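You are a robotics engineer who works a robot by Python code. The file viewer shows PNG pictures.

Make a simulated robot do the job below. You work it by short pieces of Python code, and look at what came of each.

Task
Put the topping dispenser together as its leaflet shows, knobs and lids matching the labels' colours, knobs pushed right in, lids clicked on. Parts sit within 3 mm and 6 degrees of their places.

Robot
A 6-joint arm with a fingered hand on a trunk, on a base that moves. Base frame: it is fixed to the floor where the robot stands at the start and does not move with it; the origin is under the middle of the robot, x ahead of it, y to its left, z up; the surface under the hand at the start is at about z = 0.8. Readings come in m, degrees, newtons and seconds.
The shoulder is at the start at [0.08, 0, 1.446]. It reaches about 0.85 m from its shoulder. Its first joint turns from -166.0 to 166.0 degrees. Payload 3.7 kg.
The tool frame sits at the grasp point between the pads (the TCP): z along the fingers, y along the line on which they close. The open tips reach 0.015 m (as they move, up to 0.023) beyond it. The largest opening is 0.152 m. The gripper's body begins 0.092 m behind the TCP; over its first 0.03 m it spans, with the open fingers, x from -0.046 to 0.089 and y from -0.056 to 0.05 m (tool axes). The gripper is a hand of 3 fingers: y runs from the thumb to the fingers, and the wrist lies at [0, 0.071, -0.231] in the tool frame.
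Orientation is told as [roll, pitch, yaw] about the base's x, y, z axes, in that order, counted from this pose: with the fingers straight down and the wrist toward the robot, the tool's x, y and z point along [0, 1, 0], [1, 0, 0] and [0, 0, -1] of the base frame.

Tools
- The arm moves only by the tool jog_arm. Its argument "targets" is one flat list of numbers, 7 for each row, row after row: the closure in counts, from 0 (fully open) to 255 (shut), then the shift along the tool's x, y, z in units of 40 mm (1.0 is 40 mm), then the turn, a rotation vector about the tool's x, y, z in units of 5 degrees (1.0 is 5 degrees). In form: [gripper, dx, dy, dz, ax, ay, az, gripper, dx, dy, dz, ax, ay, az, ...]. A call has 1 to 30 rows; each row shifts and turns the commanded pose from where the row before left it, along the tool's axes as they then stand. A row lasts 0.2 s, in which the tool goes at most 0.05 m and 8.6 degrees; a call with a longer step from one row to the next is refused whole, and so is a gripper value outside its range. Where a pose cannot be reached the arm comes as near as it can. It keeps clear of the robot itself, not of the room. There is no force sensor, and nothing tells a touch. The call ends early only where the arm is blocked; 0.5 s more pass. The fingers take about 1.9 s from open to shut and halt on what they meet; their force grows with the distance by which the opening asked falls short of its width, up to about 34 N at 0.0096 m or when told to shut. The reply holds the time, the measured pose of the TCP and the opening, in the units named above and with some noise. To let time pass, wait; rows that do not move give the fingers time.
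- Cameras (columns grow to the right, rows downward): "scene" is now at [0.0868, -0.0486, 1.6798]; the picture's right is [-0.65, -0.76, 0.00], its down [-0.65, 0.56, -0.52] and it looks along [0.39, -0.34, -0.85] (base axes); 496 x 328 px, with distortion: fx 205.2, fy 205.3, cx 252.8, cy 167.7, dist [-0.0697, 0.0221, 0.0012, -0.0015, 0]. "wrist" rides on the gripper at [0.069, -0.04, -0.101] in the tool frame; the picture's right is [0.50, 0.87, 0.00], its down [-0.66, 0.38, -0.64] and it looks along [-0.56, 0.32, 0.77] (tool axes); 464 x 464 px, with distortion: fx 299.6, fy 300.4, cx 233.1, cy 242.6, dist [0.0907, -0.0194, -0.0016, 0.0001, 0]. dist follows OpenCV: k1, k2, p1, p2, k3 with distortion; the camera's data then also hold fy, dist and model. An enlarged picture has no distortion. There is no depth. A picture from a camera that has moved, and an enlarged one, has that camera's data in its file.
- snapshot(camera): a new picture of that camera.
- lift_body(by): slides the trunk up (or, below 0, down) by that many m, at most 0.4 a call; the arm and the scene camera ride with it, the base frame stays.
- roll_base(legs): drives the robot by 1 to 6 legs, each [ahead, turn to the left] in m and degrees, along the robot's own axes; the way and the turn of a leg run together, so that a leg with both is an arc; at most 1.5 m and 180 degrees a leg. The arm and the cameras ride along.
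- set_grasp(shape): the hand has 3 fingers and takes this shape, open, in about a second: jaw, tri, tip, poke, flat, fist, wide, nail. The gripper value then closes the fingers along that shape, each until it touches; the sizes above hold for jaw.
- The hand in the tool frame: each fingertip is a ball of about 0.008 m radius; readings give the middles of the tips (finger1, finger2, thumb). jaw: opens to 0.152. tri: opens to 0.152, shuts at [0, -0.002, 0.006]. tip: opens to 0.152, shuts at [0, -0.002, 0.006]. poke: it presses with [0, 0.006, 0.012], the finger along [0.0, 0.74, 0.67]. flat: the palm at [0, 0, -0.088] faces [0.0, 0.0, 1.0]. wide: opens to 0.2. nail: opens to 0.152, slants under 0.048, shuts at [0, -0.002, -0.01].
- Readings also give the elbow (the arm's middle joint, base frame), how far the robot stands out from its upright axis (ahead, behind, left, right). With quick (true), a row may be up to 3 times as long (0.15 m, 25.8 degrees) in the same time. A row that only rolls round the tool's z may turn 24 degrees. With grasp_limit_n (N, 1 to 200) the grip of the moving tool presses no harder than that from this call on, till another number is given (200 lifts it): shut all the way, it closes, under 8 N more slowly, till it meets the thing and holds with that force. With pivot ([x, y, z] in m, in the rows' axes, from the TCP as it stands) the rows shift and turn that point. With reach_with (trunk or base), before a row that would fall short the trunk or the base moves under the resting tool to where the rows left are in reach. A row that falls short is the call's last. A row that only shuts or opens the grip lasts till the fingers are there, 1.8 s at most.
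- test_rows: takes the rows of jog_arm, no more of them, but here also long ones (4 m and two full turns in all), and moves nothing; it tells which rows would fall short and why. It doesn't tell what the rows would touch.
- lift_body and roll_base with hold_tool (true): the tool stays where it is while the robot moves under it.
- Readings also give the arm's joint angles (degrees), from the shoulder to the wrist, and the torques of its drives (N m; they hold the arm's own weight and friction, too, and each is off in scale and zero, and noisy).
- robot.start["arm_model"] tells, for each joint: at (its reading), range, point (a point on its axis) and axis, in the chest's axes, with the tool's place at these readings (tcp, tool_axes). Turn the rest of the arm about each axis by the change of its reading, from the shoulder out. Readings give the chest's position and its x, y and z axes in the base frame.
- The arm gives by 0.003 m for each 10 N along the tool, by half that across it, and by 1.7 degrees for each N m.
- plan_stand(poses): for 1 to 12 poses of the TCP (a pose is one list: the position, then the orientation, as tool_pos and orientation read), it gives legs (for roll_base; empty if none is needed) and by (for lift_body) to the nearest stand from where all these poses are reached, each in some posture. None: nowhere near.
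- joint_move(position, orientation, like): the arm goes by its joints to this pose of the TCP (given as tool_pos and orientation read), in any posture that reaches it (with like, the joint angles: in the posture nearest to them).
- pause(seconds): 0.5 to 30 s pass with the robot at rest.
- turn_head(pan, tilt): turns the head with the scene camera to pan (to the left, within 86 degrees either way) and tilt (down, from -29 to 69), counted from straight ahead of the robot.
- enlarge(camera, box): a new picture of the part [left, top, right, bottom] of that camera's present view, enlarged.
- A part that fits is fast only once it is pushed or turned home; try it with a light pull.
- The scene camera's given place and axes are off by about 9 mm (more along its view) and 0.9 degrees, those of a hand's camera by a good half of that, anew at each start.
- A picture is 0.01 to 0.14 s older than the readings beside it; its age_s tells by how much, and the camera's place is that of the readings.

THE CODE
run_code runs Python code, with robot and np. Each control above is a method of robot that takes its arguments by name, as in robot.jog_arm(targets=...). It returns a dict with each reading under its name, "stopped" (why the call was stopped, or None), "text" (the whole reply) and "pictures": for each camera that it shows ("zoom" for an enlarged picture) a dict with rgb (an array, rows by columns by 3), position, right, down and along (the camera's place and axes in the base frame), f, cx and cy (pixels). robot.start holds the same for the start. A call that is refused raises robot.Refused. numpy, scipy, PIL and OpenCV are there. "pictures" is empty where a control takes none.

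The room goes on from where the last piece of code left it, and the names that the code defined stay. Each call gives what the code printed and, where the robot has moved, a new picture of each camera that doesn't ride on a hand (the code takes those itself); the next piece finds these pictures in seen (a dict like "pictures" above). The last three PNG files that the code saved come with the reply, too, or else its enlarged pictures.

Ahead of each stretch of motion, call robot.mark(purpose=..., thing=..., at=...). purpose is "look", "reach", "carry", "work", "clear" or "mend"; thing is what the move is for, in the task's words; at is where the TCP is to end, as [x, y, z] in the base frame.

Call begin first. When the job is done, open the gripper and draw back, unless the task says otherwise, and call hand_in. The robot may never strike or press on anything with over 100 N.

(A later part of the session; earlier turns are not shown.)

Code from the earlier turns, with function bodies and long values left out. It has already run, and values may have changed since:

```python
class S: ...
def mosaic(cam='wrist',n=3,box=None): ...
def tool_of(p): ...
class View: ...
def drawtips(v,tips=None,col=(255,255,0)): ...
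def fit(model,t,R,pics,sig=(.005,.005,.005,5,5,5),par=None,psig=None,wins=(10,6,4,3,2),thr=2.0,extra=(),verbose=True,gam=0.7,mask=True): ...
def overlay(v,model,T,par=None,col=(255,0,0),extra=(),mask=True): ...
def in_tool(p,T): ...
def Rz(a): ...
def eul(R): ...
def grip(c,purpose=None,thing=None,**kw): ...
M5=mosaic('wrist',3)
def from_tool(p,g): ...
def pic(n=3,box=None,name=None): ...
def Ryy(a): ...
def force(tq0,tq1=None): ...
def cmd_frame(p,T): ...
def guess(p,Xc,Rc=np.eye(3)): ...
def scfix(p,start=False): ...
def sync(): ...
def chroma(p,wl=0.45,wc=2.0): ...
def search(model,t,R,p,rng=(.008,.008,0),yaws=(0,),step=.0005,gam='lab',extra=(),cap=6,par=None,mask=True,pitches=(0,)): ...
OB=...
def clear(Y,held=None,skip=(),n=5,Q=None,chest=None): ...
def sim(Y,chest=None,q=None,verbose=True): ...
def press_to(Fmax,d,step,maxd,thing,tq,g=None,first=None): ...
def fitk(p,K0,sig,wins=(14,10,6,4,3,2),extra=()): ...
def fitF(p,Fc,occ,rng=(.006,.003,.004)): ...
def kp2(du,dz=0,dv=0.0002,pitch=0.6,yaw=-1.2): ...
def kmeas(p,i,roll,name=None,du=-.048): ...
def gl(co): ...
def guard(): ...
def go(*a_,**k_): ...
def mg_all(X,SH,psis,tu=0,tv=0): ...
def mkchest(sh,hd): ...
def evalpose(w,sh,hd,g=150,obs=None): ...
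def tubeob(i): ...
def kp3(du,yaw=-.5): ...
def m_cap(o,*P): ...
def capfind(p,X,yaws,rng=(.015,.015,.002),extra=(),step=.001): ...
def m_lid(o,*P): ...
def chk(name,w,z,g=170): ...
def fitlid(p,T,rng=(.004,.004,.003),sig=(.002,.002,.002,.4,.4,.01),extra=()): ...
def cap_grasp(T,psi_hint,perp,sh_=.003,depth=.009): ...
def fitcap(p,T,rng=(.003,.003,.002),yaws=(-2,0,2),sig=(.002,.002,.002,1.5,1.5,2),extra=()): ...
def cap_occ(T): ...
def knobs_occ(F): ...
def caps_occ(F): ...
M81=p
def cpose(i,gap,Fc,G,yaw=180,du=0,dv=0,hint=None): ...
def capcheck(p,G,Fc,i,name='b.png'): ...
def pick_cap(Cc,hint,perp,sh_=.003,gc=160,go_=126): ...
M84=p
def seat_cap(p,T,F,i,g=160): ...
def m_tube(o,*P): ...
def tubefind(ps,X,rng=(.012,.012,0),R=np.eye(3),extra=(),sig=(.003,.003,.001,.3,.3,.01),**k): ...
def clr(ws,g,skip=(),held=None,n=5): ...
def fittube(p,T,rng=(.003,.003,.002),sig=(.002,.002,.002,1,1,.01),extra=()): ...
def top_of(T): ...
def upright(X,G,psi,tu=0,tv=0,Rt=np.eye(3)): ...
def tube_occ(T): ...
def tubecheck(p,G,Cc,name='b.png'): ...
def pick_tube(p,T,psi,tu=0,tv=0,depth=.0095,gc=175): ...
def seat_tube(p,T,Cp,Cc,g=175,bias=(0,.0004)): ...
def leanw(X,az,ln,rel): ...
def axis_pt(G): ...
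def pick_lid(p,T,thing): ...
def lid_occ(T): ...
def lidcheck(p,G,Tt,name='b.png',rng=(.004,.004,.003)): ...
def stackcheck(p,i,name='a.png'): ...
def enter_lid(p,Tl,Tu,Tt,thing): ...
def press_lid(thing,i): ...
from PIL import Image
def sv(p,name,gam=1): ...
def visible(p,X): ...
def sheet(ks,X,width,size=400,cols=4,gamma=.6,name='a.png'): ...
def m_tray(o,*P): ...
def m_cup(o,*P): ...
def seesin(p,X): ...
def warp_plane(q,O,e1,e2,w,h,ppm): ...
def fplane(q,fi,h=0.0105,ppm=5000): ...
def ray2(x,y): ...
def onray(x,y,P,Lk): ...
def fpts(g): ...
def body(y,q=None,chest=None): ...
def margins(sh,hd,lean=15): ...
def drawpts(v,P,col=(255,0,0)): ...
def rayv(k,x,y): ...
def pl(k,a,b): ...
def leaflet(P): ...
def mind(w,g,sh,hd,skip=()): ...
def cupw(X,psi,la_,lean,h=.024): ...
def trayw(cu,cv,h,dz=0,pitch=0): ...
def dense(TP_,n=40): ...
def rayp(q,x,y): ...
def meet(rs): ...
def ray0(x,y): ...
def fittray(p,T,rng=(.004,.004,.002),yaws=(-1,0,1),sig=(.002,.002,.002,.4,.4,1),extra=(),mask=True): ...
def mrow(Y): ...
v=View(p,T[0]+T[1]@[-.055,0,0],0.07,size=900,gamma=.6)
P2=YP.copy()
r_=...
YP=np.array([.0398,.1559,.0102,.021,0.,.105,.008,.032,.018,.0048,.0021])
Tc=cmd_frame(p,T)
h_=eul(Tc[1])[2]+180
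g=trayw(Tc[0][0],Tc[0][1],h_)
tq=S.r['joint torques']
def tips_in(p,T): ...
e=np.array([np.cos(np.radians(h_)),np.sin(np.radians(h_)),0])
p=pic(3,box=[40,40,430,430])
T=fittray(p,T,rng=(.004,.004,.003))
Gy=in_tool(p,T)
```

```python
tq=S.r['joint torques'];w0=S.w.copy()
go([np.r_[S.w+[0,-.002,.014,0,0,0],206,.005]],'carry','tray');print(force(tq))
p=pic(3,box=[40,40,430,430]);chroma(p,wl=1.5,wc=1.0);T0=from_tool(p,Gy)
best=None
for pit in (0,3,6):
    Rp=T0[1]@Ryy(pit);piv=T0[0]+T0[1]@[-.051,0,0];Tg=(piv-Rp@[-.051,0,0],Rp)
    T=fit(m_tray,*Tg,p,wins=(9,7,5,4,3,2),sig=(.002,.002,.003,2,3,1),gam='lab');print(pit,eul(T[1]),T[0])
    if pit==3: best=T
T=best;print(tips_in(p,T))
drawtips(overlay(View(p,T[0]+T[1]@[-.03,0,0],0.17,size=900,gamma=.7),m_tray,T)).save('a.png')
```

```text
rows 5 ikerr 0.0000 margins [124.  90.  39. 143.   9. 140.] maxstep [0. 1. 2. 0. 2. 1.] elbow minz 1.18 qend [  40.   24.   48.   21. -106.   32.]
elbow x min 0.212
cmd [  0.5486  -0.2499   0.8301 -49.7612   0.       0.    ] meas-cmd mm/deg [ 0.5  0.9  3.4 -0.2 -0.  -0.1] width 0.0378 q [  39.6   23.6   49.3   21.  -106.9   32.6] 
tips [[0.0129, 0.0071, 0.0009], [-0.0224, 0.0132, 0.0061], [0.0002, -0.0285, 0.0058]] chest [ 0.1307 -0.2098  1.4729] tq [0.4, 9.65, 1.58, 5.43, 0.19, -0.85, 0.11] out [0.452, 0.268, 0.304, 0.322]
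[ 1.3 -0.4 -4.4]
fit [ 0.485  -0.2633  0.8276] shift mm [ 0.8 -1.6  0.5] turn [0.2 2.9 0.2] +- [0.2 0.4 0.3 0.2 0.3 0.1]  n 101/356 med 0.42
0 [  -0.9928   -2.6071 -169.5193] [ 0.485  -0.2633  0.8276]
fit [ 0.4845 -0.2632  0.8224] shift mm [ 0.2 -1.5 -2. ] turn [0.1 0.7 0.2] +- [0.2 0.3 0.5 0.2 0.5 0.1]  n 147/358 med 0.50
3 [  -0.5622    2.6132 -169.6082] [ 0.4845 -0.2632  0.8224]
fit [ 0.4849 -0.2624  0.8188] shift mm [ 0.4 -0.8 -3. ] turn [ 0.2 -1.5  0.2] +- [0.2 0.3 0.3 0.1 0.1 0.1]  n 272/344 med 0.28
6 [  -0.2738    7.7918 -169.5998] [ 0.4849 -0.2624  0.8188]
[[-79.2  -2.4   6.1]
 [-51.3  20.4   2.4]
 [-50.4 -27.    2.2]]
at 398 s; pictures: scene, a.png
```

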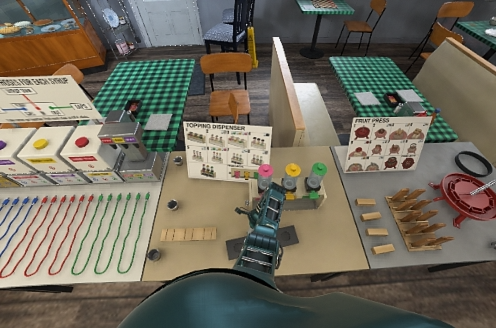

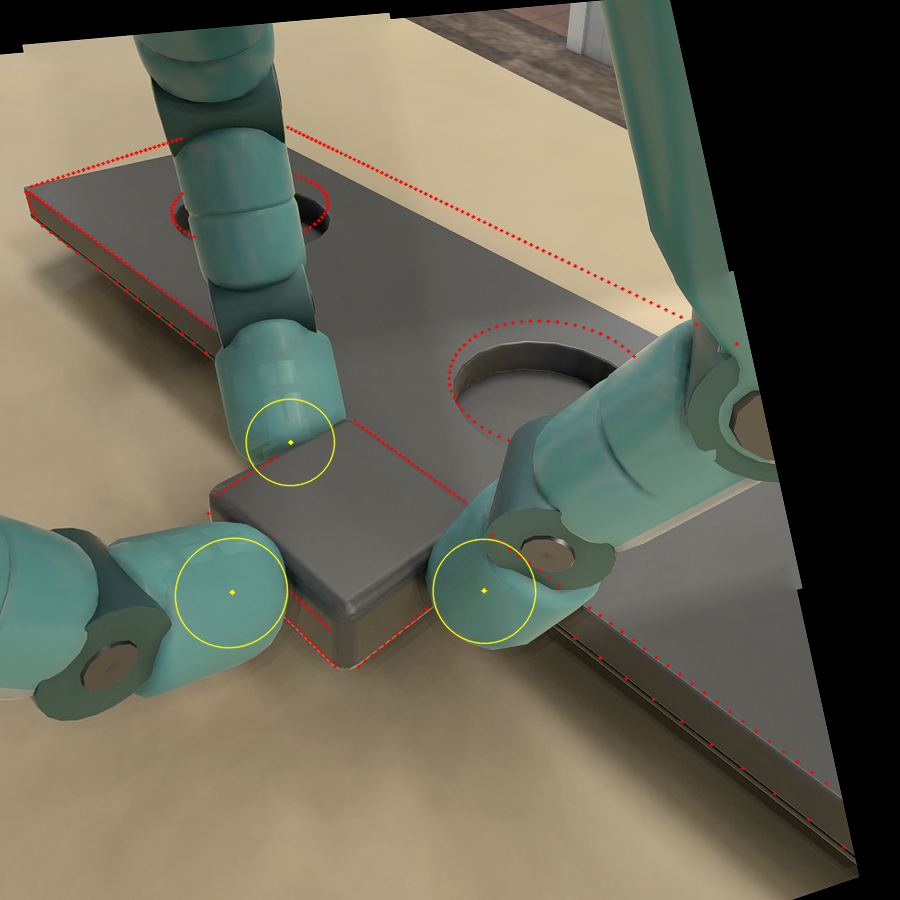

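```python
T=fit(m_tray,T0[0]+[0,0,-.009],T0[1]@Ryy(8),p,wins=(9,7,5,4,3,2),sig=(.002,.002,.003,2,3,1),gam='lab');print(eul(T[1]),tips_in(p,T));Tc=cmd_frame(p,T);print(Tc[0])
XG=-.0645;OB.pop('tray',None)
def trayw(cu,cv,h,z=0.8235,pitch=0):
    e=np.array([np.cos(np.radians(h)),np.sin(np.radians(h))])
    return np.r_[np.array([cu,cv])-XG*e,z,h-60,-pitch*e]
TP_=[(0.485,-0.261,10.2,.8301),(0.484,-0.30,15,.8245),(0.478,-0.37,30,.8235),(0.460,-0.43,57,.8235),(0.448,-0.455,87,.8235),(0.452,-0.44,120,.8235),(0.485,-0.405,152,.8235),(0.535,-0.384,176,.8235),(0.565,-0.382,180,.8235)]
D=dense(TP_,33)
def corners(cu,cv,h):
    return np.array([cu,cv])+np.array([[.04,.156],[.04,-.156],[-.04,.156],[-.04,-.156]])@Rz(h+180)[:2,:2].T
print('corner u max',[round(float(corners(*d[:3])[:,0].max()),3) for d in D]);print('v range',min(corners(*d[:3])[:,1].min() for d in D),max(corners(*d[:3])[:,1].max() for d in D),'u min',min(corners(*d[:3])[:,0].min() for d in D))
wps=[np.r_[trayw(*d),206,.018] for d in D[1:]]
Y=go(wps,'carry','tray',dry=True,wmax=5,blend=.8);clear(Y,n=6);mrow(Y)
```

```text
fit [ 0.4848 -0.2622  0.8186] shift mm [ 0.6 -0.5  0.6] turn [-0.2  0.5  0.3] +- [0.1 0.3 0.3 0.1 0.1 0.1]  n 283/344 med 0.19
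[  -0.1828    7.7569 -169.523 ] [[-79.5  -1.3   2.8]
 [-51.3  21.4   1.4]
 [-50.4 -26.    1.6]]
[ 0.4862 -0.2627  0.8158]
corner u max [0.552, 0.553, 0.555, 0.559, 0.563, 0.568, 0.575, 0.583, 0.591, 0.598, 0.604, 0.609, 0.613, 0.614, 0.613, 0.61, 0.606, 0.607, 0.61, 0.61, 0.607, 0.604, 0.601, 0.597, 0.594, 0.589, 0.585, 0.584, 0.586, 0.591, 0.595, 0.6, 0.605]
v range -0.5640303262636563 -0.10038209554401495 u min 0.2880867687376452
rows 38 ikerr 0.0000 margins [112.  60.  23. 123.   9.  36.] maxstep [2. 2. 5. 4. 3. 6.] elbow minz 1.13 qend [  51.    2.   79.  -27.  -48. -136.]
elbow x min 0.080
clear: ['table/finger 4@7', 't1/wrist 6@5', 't0/wrist 14@0', 'wallL/finger 20@0', 'k0/palm 23@2', 'k0/finger 28@1']
[8, 9, 10, 11, 8, 5, 3, 3, 5, 8, 10, 10, 9, 9, 10, 11, 12, 14, 16, 18, 20, 22, 25, 28, 31, 34, 37, 40, 43, 46, 49, 52, 55, 51, 46, 41, 37, 35, 35]
at 398 s; pictures: none, as the robot has not moved
```

```python
TP_=[(0.485,-0.261,10.2,.8301),(0.474,-0.30,15,.8245),(0.463,-0.37,30,.8235),(0.452,-0.43,57,.8235),(0.448,-0.452,87,.8235),(0.452,-0.44,120,.8235),(0.485,-0.405,152,.8235),(0.535,-0.384,176,.8235),(0.565,-0.382,180,.8235)]
D=dense(TP_,33);print('u min',min(corners(*d[:3])[:,0].min() for d in D))
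wps=[np.r_[trayw(*d),206,.018] for d in D[1:15]]
Y=go(wps,'carry','tray',dry=True,wmax=4.5,blend=.8);clear(Y,n=6);mrow(Y)
Q,E=sim(Y,verbose=False);Gy=in_tool(p,T)
if np.max(E)<1e-3:
    go(wps,'carry','tray',wmax=4.5,blend=.8)
    p=pic(2,box=[40,40,430,430]);T0=from_tool(p,Gy);chroma(p,wl=1.5,wc=1.0)
    drawtips(overlay(View(p,T0[0]+T0[1]@[-.03,0,0],0.17,size=900,gamma=.7),m_tray,T0)).save('a.png')
```

```text
u min 0.28762235772570044
rows 17 ikerr 0.0000 margins [112.  85.  35. 138.   8. 131.] maxstep [2. 2. 3. 4. 1. 6.] elbow minz 1.16 qend [  52.   19.   55.  -26. -104.  -41.]
elbow x min 0.168
clear: ['table/finger 4@8', 't0/wrist 14@0', 'wallL/finger 20@0', 't1/wrist 20@5', 'k0/palm 23@0', 'k0/finger 28@0']
[8, 8, 8, 8, 8, 8, 8, 8, 8, 8, 8, 8, 8, 8, 8, 9, 10, 10]
rows 17 ikerr 0.0000 margins [112.  85.  35. 138.   8. 131.] maxstep [2. 2. 3. 4. 1. 6.] elbow minz 1.16 qend [  52.   19.   55.  -26. -104.  -41.]
elbow x min 0.168
cmd [ 0.4696 -0.3838  0.8235 11.6241  0.      0.    ] meas-cmd mm/deg [ 0.1  1.1  4.1 -0.2 -0.4 -0.1] width 0.037 q [  51.6   18.6   56.1  -26.2 -105.6  -41. ] 
tips [[0.0128, 0.0078, 0.0023], [-0.0236, 0.0132, 0.0047], [-0.0002, -0.0269, 0.0055]] chest [ 0.1305 -0.2097  1.4729] tq [0.55, 9.14, 2.1, 5.73, -0.65, -0.65, -0.01] out [0.381, 0.268, 0.304, 0.357]
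at 402 s; pictures: scene, a.png
```

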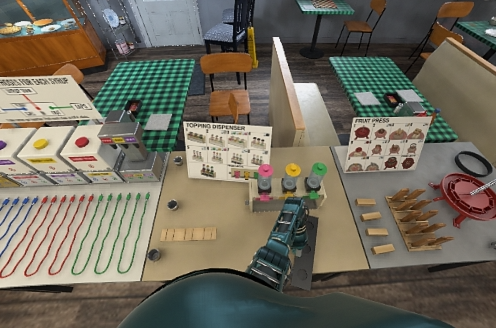

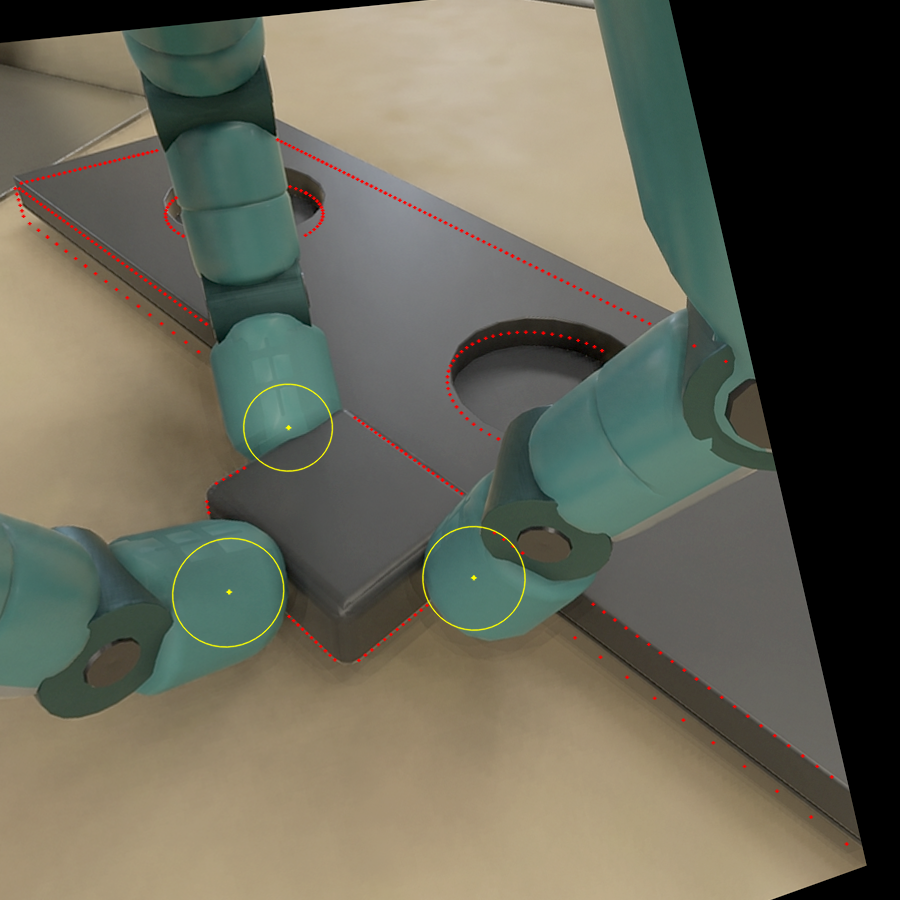

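```python
def refit(p,T0,pits=(0,-2,-4,2)):
    chroma(p,wl=1.5,wc=1.0);piv=T0[0]+T0[1]@[-.051,0,0];best=None
    Rs=[T0[1]@Ryy(x) for x in pits]
    res=[]
    import io,contextlib
    for Rp in Rs:
        s=io.StringIO()
        with contextlib.redirect_stdout(s): T=fit(m_tray,piv-Rp@[-.051,0,0],Rp,p,wins=(9,7,5,4,3,2),sig=(.002,.002,.003,2,3,1.5),gam='lab')
        t=s.getvalue();n=t.split(' n ')[1].split()[0].split('/');res.append((int(n[0])/int(n[1]),T,t))
    b=max(res,key=lambda x:x[0]);print(b[2].strip());T=b[1];print('tray',T[0],eul(T[1]).round(1),'tips',tips_in(p,T).tolist());return T
T=refit(p,T0)
drawtips(overlay(View(p,T[0]+T[1]@[-.03,0,0],0.17,size=900,gamma=.7),m_tray,T)).save('a.png')
```

```text
fit [ 0.4492 -0.4459  0.8169] shift mm [ 0.1 -0.5  3.2] turn [-3.4  0.7 -0.2] +- [0.3 0.4 0.4 0.2 0.1 0.1]  n 250/336 med 0.28
tray [ 0.4492 -0.4459  0.8169] [  -0.3    4.2 -108.2] tips [[-79.5, -1.2, 2.9], [-50.5, 21.6, 2.6], [-50.8, -24.8, 1.8]]
at 402 s; pictures: a.png
```

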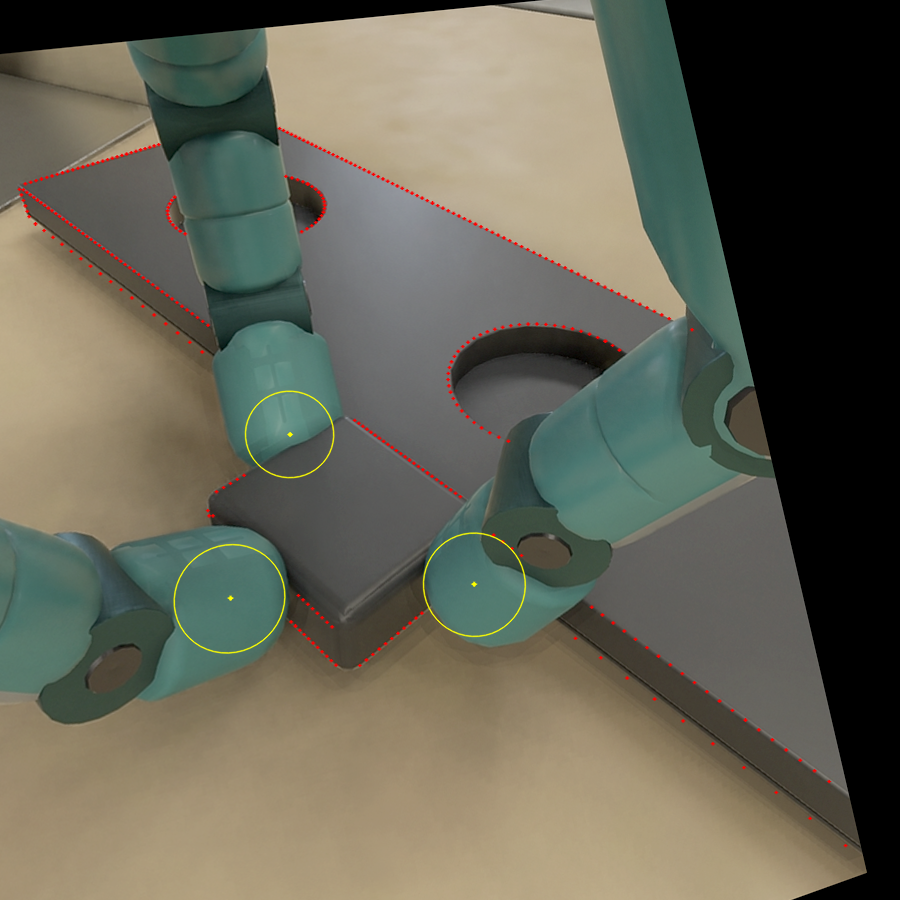

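```python
Gy=in_tool(p,T)
D[:,3]=np.minimum(D[:,3],.822)
wps=[np.r_[trayw(*d),206,.018] for d in D[15:]]
Y=go(wps,'carry','tray',dry=True,wmax=5,blend=.8);clear(Y,n=6);mrow(Y)
go(wps,'carry','tray',wmax=5,blend=.8)
p=pic(3);T=refit(p,from_tool(p,Gy));sv(p,'b.png',.8)
drawtips(overlay(View(p,T[0]+T[1]@[-.01,0,0],0.2,size=900,gamma=.7),m_tray,T)).save('a.png')
```

```text
rows 25 ikerr 0.0000 margins [112.  60.  54. 123.  11.  36.] maxstep [1. 2. 3. 2. 3. 5.] elbow minz 1.13 qend [  51.    2.   78.  -27.  -48. -136.]
elbow x min 0.081
clear: ['table/finger 2@4', 't1/wrist 62@0', 'k1/palm 69@25', 'k1/wrist 82@0', 'n1/wrist 84@0', 'c1/wrist 89@0']
[10, 10, 12, 13, 15, 17, 19, 21, 24, 26, 29, 32, 35, 38, 41, 44, 47, 50, 53, 56, 51, 46, 41, 37, 36, 36]
rows 25 ikerr 0.0000 margins [112.  60.  54. 123.  11.  36.] maxstep [1. 2. 3. 2. 3. 5.] elbow minz 1.13 qend [  51.    2.   78.  -27.  -48. -136.]
elbow x min 0.081
cmd [  0.5005  -0.382    0.822  120.      -0.       0.    ] meas-cmd mm/deg [ 0.9  0.8  4.7 -0.  -0.1 -0. ] width 0.0379 q [  50.1    1.5   79.5  -27.3  -48.9 -135.8] 
tips [[0.0135, 0.0078, 0.0023], [-0.0236, 0.0132, 0.0047], [-0.0002, -0.0269, 0.0055]] chest [ 0.1305 -0.2098  1.4729] tq [0.42, 5.62, 1.99, 7.27, -0.45, 0.95, 0.04] out [0.34, 0.268, 0.304, 0.37]
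fit [ 0.5641 -0.3811  0.8166] shift mm [ 0.2 -0.4  2.8] turn [-0.  -3.  -0.2] +- [0.2 0.3 0.3 0.1 0.1 0.1]  n 282/357 med 0.19
tray [ 0.5641 -0.3811  0.8166] [-0.1  3.5  0. ] tips [[-80.0, -1.4, 3.2], [-50.4, 21.8, 2.5], [-50.6, -24.6, 1.7]]
b.png (1255, 1269, 3) wrist [ 0.461 -0.451  0.928]
at 407 s; pictures: scene, b.png, a.png
```

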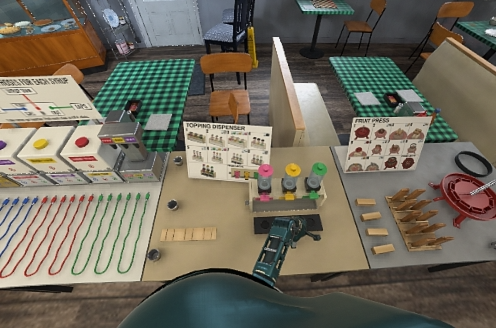

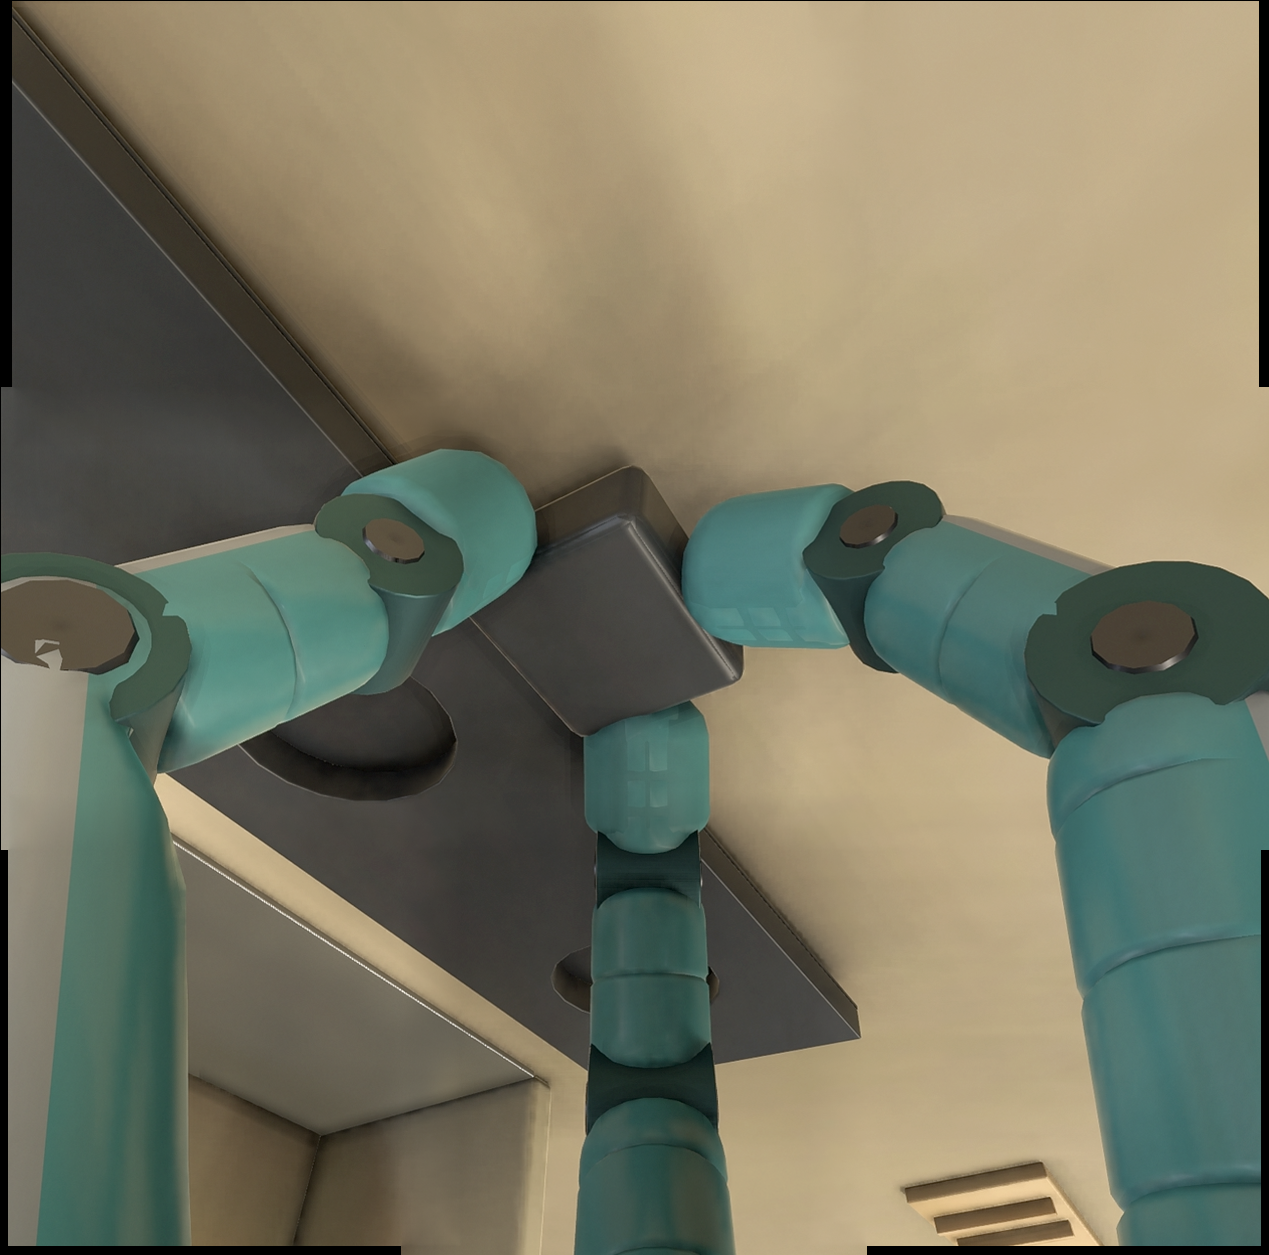

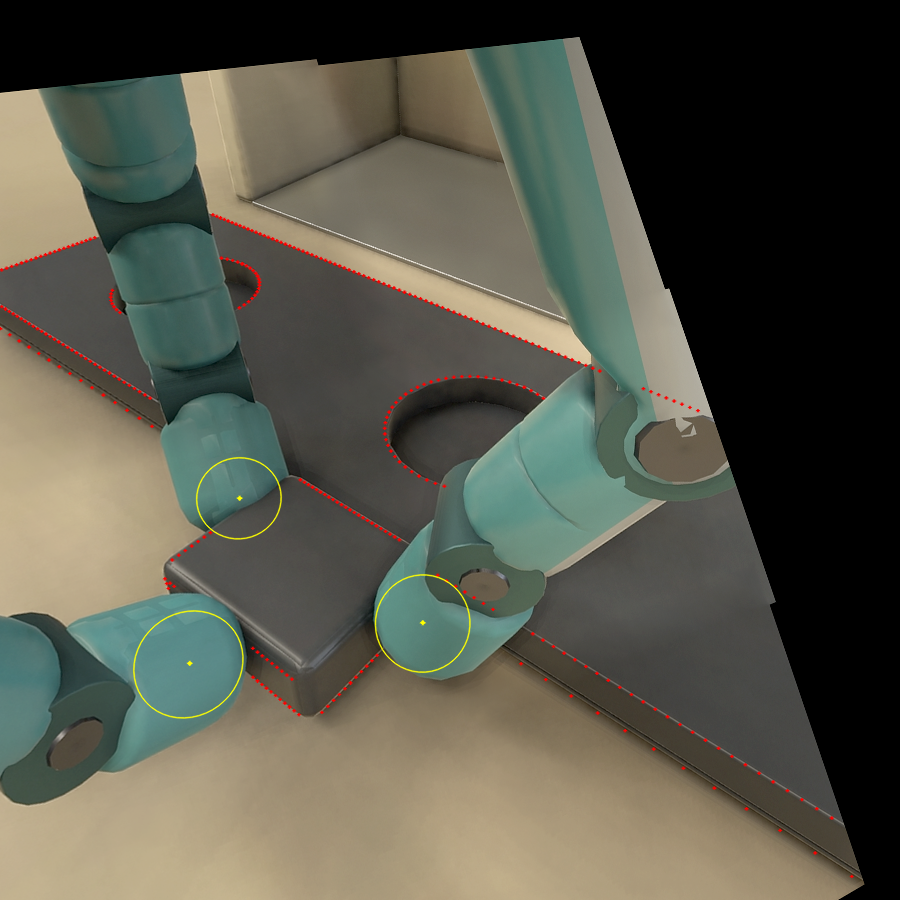

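```python
PT2=p;Gy=in_tool(p,T)
Tq=(np.array([0.4847,-0.2559,0.8139]),Rz(190.2))
ims=[np.clip(View(M5,Tq[0]+Tq[1]@[-.05,.018,-.005],0.05,size=600,gamma=.5).im,0,255).astype(np.uint8)]
Tq=(np.array([0.4853,-0.2588,0.8141]),Rz(190.2))
ims.append(np.clip(View(M81,Tq[0]+Tq[1]@[-.05,.018,-.005],0.05,size=600,gamma=.5).im,0,255).astype(np.uint8))
ims.append(np.clip(View(M84,Tq[0]+Tq[1]@[-.05,.018,-.005],0.05,size=600,gamma=.5).im,0,255).astype(np.uint8))
z1=mosaic('wrist',1,[20,250,120,350]);z2=mosaic('wrist',1,[150,350,230,430])
ims.append(np.clip(View(z1,np.array([0.625,-0.345,0.807]),0.05,size=600,gamma=.6).im,0,255).astype(np.uint8))
ims.append(np.clip(View(z2,np.array([0.631,-0.226,0.807]),0.05,size=600,gamma=.6).im,0,255).astype(np.uint8))
ims.append(np.clip(View(p,T[0]+T[1]@[-.04,-.06,-.006],0.03,size=600,gamma=.5).im,0,255).astype(np.uint8))
Image.fromarray(np.vstack([np.hstack(ims[:3]),np.hstack(ims[3:])])).save('a.png')
```

```text
at 407 s; pictures: a.png
```

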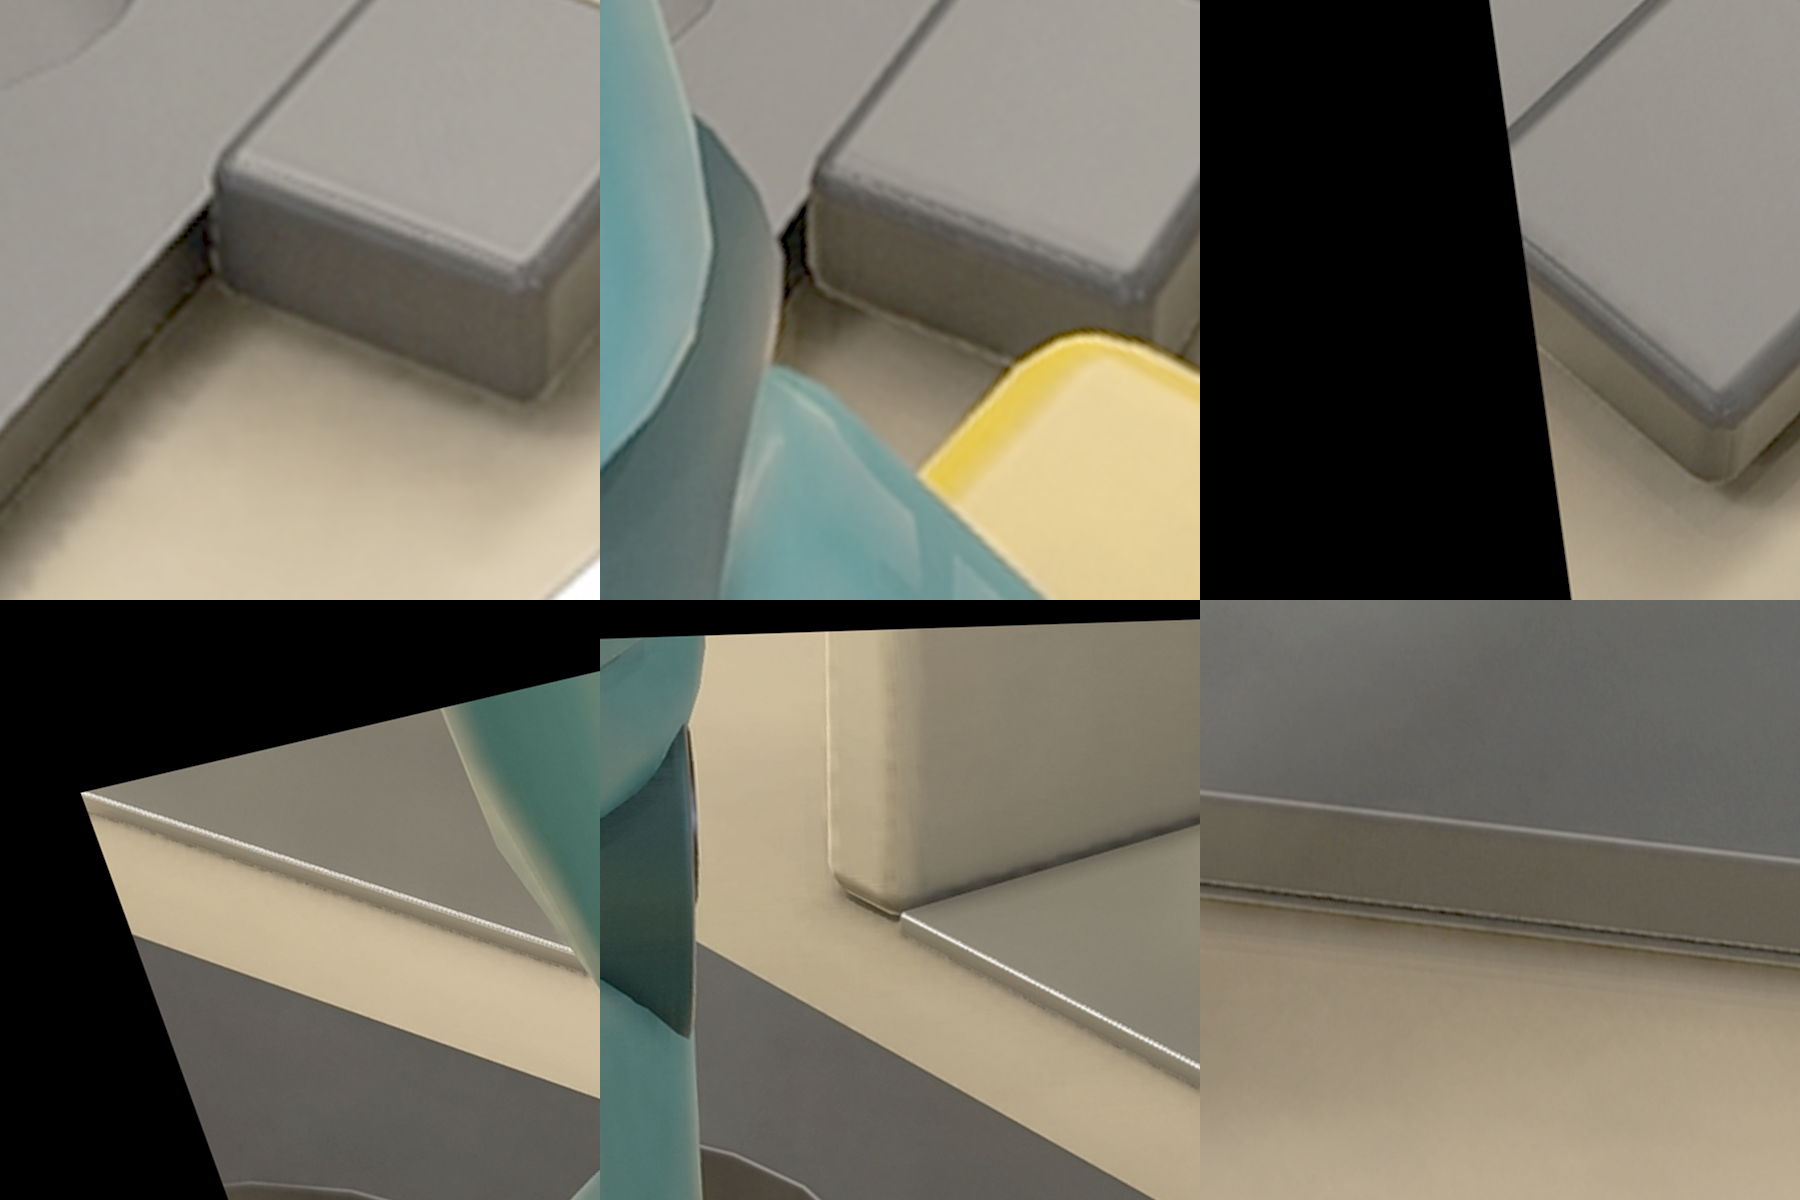

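```python
def m_floor(o,xf=-.0495,xb=.041,wi=.1578,hs=.002):
    L=np.linspace
    cs=[L([xf,-wi,-hs],[xf,wi,-hs],200),L([xb,-wi,0],[xb,wi,0],120)]+[L([xf+.002,t*wi,0],[xb,t*wi,0],70) for t in(1,-1)]+[L([xb,t*wi,.002],[xb,t*wi,.06],30) for t in(1,-1)]
    cs+=[L([xf-.0005,t*(wi+.0115),.004],[xf-.0005,t*(wi+.0115),.08],40) for t in(1,-1)]
    occ=[('box',np.array([.0055,t*(wi+.006),.055]),[.054,.005,.057]) for t in(1,-1)]+[('box',np.array([.014,0,.103]),[.046,wi,.0135])]
    return cs,occ
def tray_occ(T): return [('box',T[0]+T[1]@[0,0,-.005],[.0405,.1565,.0058],T[1])]
chroma(p,wl=1.5,wc=1.5)
Fl=search(m_floor,np.array([0.681,-0.382,0.8062]),np.eye(3),p,(.005,.005,0),step=.0005,extra=tray_occ(T))
Fl=fit(m_floor,*Fl,p,wins=(6,4,3,2),sig=(.003,.003,.0005,.2,.2,.7),gam='lab',extra=tray_occ(T))
v=View(p,np.array([0.64,-0.27,0.815]),0.17,size=1000,gamma=.7)
overlay(overlay(v,m_floor,Fl,col=(0,255,0),extra=tray_occ(T)),m_tray,T).save('a.png')
print('tray in opening',(Fl[1].T@(T[0]-Fl[0])*1e3).round(1),eul(Fl[1].T@T[1]).round(2),'far-left corner',(Fl[1].T@(T[0]+T[1]@[.04,.1559,0]-Fl[0])*1e3).round(1))
```

```text
fit [ 0.6811 -0.3846  0.8062] shift mm [1.1 1.4 0. ] turn [-0.   0.   0.3] +- [0.6 1.  0.4 0.2 0.1 0.3]  n 209/244 med 0.15
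tray in opening [-117.     4.1   10.3] [-0.12  3.42 -0.26] far-left corner [-76.4 159.8   7.6]
at 407 s; pictures: a.png
```

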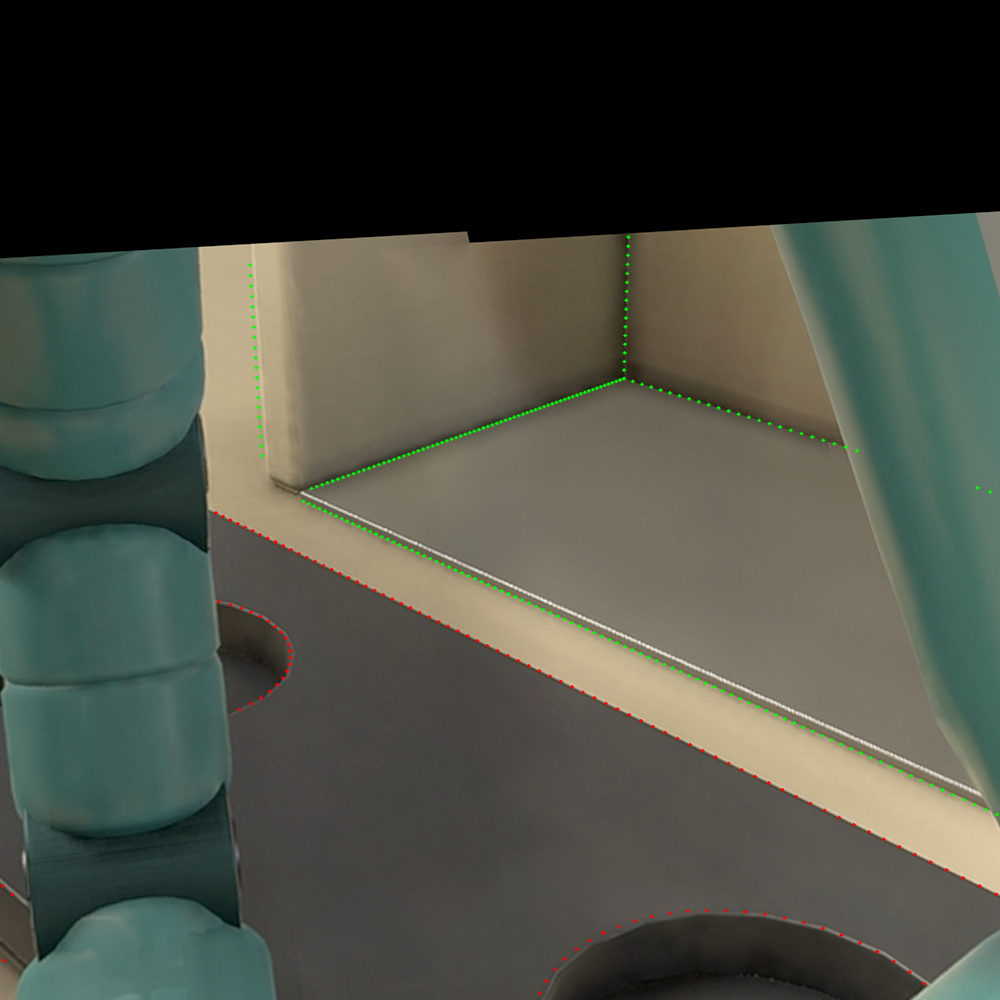

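```python
ps=scfix(mosaic('scene',2,[235,165,340,245]))
arm_occ=[('cyl',np.array([0.44,-0.32,1.06]),np.array([.55,-.5,-.67])/np.linalg.norm([.55,-.5,-.67]),.05,.18)]
Ts=fittray(ps,T,rng=(.006,.006,0),sig=(.004,.004,.0003,.1,.1,1),mask=False)
chroma(ps,wl=1.5,wc=1.5)
Fs=search(m_floor,np.array([0.681,-0.382,0.8062]),np.eye(3),ps,(.006,.006,0),step=.0005,extra=tray_occ(Ts),mask=False)
Fs=fit(m_floor,*Fs,ps,wins=(6,4,3,2),sig=(.004,.004,.0003,.1,.1,.7),gam='lab',extra=tray_occ(Ts),mask=False)
print('tray in opening',(Fs[1].T@(Ts[0]-Fs[0])*1e3).round(1),eul(Fs[1].T@Ts[1]).round(2))
ims=[]
for v_ in(-0.235,-0.53):
    v=View(ps,np.array([0.62,v_,0.815]),0.13,size=800,gamma=.8);ims.append(np.asarray(overlay(overlay(v,m_floor,Fs,col=(0,255,0),extra=tray_occ(Ts),mask=False),m_tray,Ts,mask=False).im))
Image.fromarray(np.hstack(ims).astype(np.uint8)).save('a.png')
```

```text
fit [ 0.5648 -0.3814  0.8165] shift mm [ 0.3  0.  -0.1] turn [ 0.   0.  -0.3] +- [0.2 0.2 0.3 0.1 0.1 0.1]  n 519/834 med 0.41
fit [ 0.6839 -0.3805  0.8062] shift mm [ 2.4 -0.5  0. ] turn [-0.   0.  -0.1] +- [0.2 0.2 0.3 0.1 0.1 0.1]  n 319/393 med 0.35
tray in opening [-119.1   -1.2   10.3] [-0.06  3.46 -0.17]
at 407 s; pictures: a.png
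```

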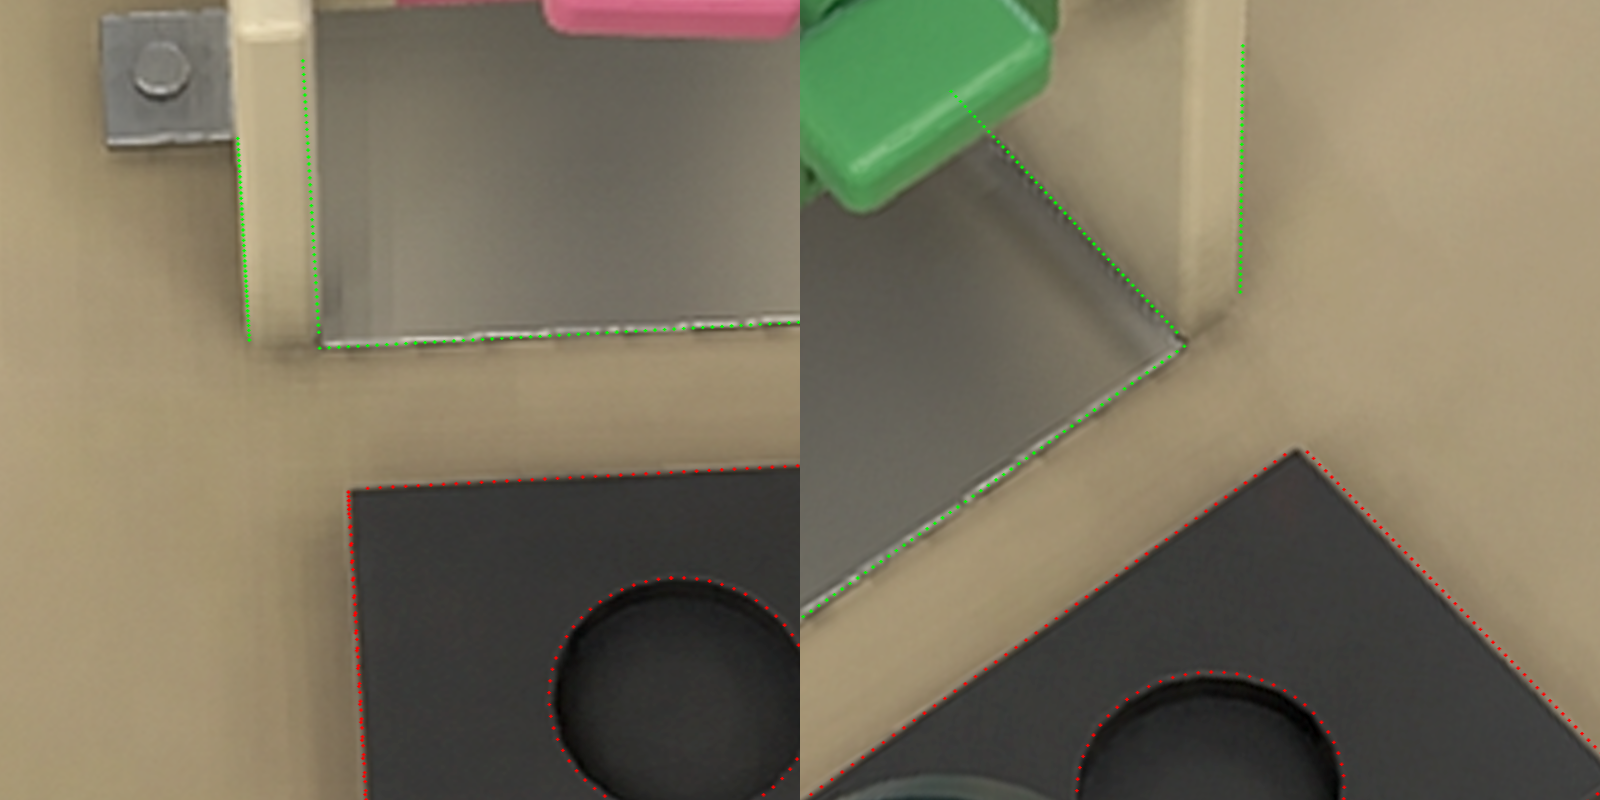

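```python
w=S.w.copy();tq=S.r['joint torques']
go([np.r_[w+[.018,.0005,-.0062,0.1,5,0],206,.007],np.r_[w+[.026,.0006,-.0064,0.1,6,0],206,.004],np.r_[w+[.034,.0006,-.0060,0.1,6,0],206,.002]],'carry','tray',blend=.5,wmax=2);print(force(tq))
p=pic(3);T=refit(p,from_tool(p,Gy),pits=(0,2,-2))
drawtips(overlay(View(p,T[0]+T[1]@[0,0.03,0],0.22,size=1000,gamma=.7),m_tray,T)).save('a.png')
```

```text
rows 10 ikerr 0.0000 margins [113.  68.  69. 136.  68.  37.] maxstep [0. 0. 1. 0. 2. 1.] elbow minz 1.13 qend [  50.    4.   73.  -28.  -40. -130.]
elbow x min 0.108
cmd [  0.5345  -0.3814   0.816  120.1      6.       0.    ] meas-cmd mm/deg [ 1.1  1.5  3.1 -0.1 -0.3 -0.1] width 0.0378 q [  49.1    3.7   74.2  -28.5  -41.8 -129.8] 
tips [[0.0135, 0.0078, 0.0023], [-0.0236, 0.0132, 0.0047], [-0.0002, -0.0269, 0.0055]] chest [ 0.1307 -0.2099  1.4729] tq [0.27, 6.1, 1.64, 6.59, -0.56, 1.02, 0.06] out [0.368, 0.268, 0.304, 0.381]
[-1.6  1.5  3.4]
fit [ 0.5994 -0.3799  0.8156] shift mm [-0.1 -0.   0.8] turn [-0.2 -0.9  0. ] +- [0.2 0.3 0.3 0.1 0.2 0.1]  n 287/366 med 0.19
tray [ 0.5994 -0.3799  0.8156] [-0.3 -1.3  0. ] tips [[-79.9, -1.3, 2.6], [-50.4, 21.9, 2.5], [-50.6, -24.5, 1.6]]
at 410 s; pictures: scene, a.png
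```

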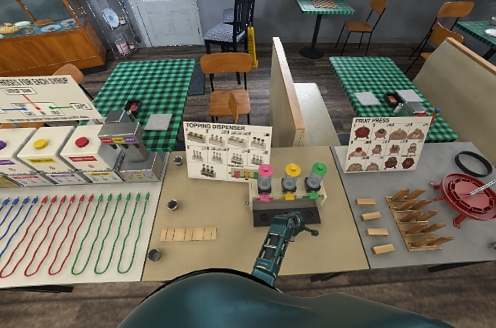

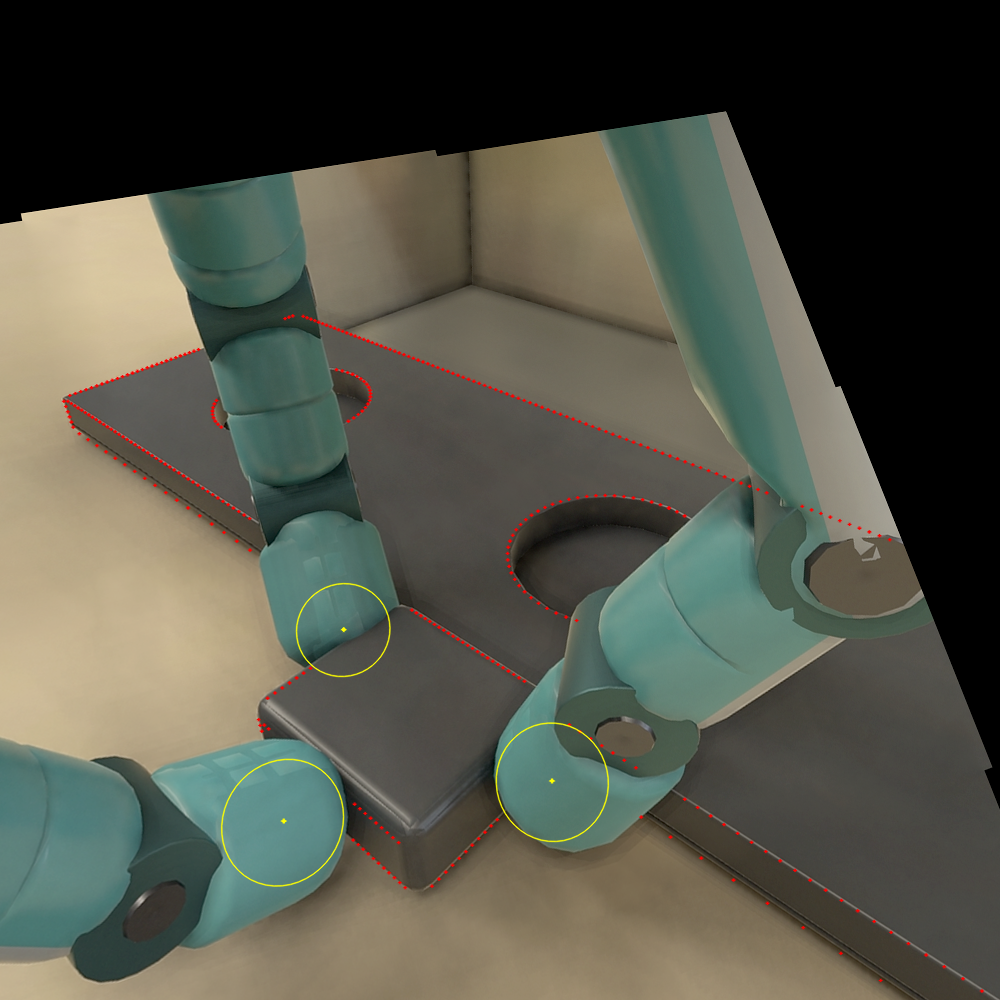

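```python
Gy=in_tool(p,T);w=S.w.copy()
go([np.r_[w+[.0065,-.0004,.0016,0,-5,0],206,.003]],'carry','tray',wmax=2)
grip(168,'clear','tray')
p=pic(3);T=refit(p,(T[0]+[.007,0,0],T[1]),pits=(0,))
ps=scfix(mosaic('scene',2,[235,165,340,245]))
Ts=fittray(ps,T,rng=(.004,.004,0),sig=(.004,.004,.0003,.1,.1,1),mask=False)
ims=[np.clip(View(ps,np.array([0.62,v_,0.815]),0.13,size=700,gamma=.8).im,0,255).astype(np.uint8) for v_ in(-0.235,-0.53)]
Image.fromarray(np.hstack(ims)).save('b.png')
drawtips(overlay(View(p,T[0]+T[1]@[0,0.03,0],0.22,size=900,gamma=.7),m_tray,T)).save('a.png')
```

```text
rows 5 ikerr 0.0000 margins [115.  70.  67. 134.  69.  42.] maxstep [1. 1. 1. 1. 2. 0.] elbow minz 1.13 qend [  48.    8.   69.  -30.  -46. -130.]
elbow x min 0.117
cmd [  0.541   -0.3818   0.8176 120.1      1.       0.    ] meas-cmd mm/deg [ 0.3  1.5  3.6 -0.1 -0.1  0.2] width 0.0383 q [  47.2    7.7   70.3  -29.8  -46.8 -130.1] 
tips [[0.0142, 0.0074, 0.002], [-0.0236, 0.0132, 0.0047], [-0.0007, -0.027, 0.005]] chest [ 0.1307 -0.2099  1.4729] tq [0.13, 7.4, 1.42, 6.01, -0.71, 0.77, 0.0] out [0.377, 0.268, 0.304, 0.385]
cmd [  0.541   -0.3818   0.8176 120.1      1.       0.    ] meas-cmd mm/deg [ 0.2  1.5  3.8 -0.1 -0.   0.1] width 0.052 q [  47.2    7.7   70.3  -29.9  -46.8 -130. ] 
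tips [[0.0277, 0.016, 0.0061], [-0.0295, 0.0169, 0.0053], [0.0005, -0.0354, 0.0062]] chest [ 0.1302 -0.2097  1.4729] tq [0.12, 6.19, 2.31, 6.58, -0.5, 0.77, 0.11] out [0.38, 0.268, 0.304, 0.389]
fit [ 0.6064 -0.3801  0.8151] shift mm [ 0.  -0.2 -0.5] turn [-0.1 -0.4 -0. ] +- [0.1 0.2 0.2 0.1 0.1 0.1]  n 358/425 med 0.26
tray [ 0.6064 -0.3801  0.8151] [-0.4 -1.7 -0. ] tips [[-97.6, -0.5, 1.8], [-48.5, 28.8, 2.1], [-48.4, -31.4, 0.8]]
fit [ 0.6081 -0.381   0.815 ] shift mm [ 0.  -1.  -0.1] turn [ 0.  -0.  -0.2] +- [0.2 0.2 0.3 0.1 0.1 0.1]  n 538/834 med 0.42
at 412 s; pictures: scene, b.png, a.png
```

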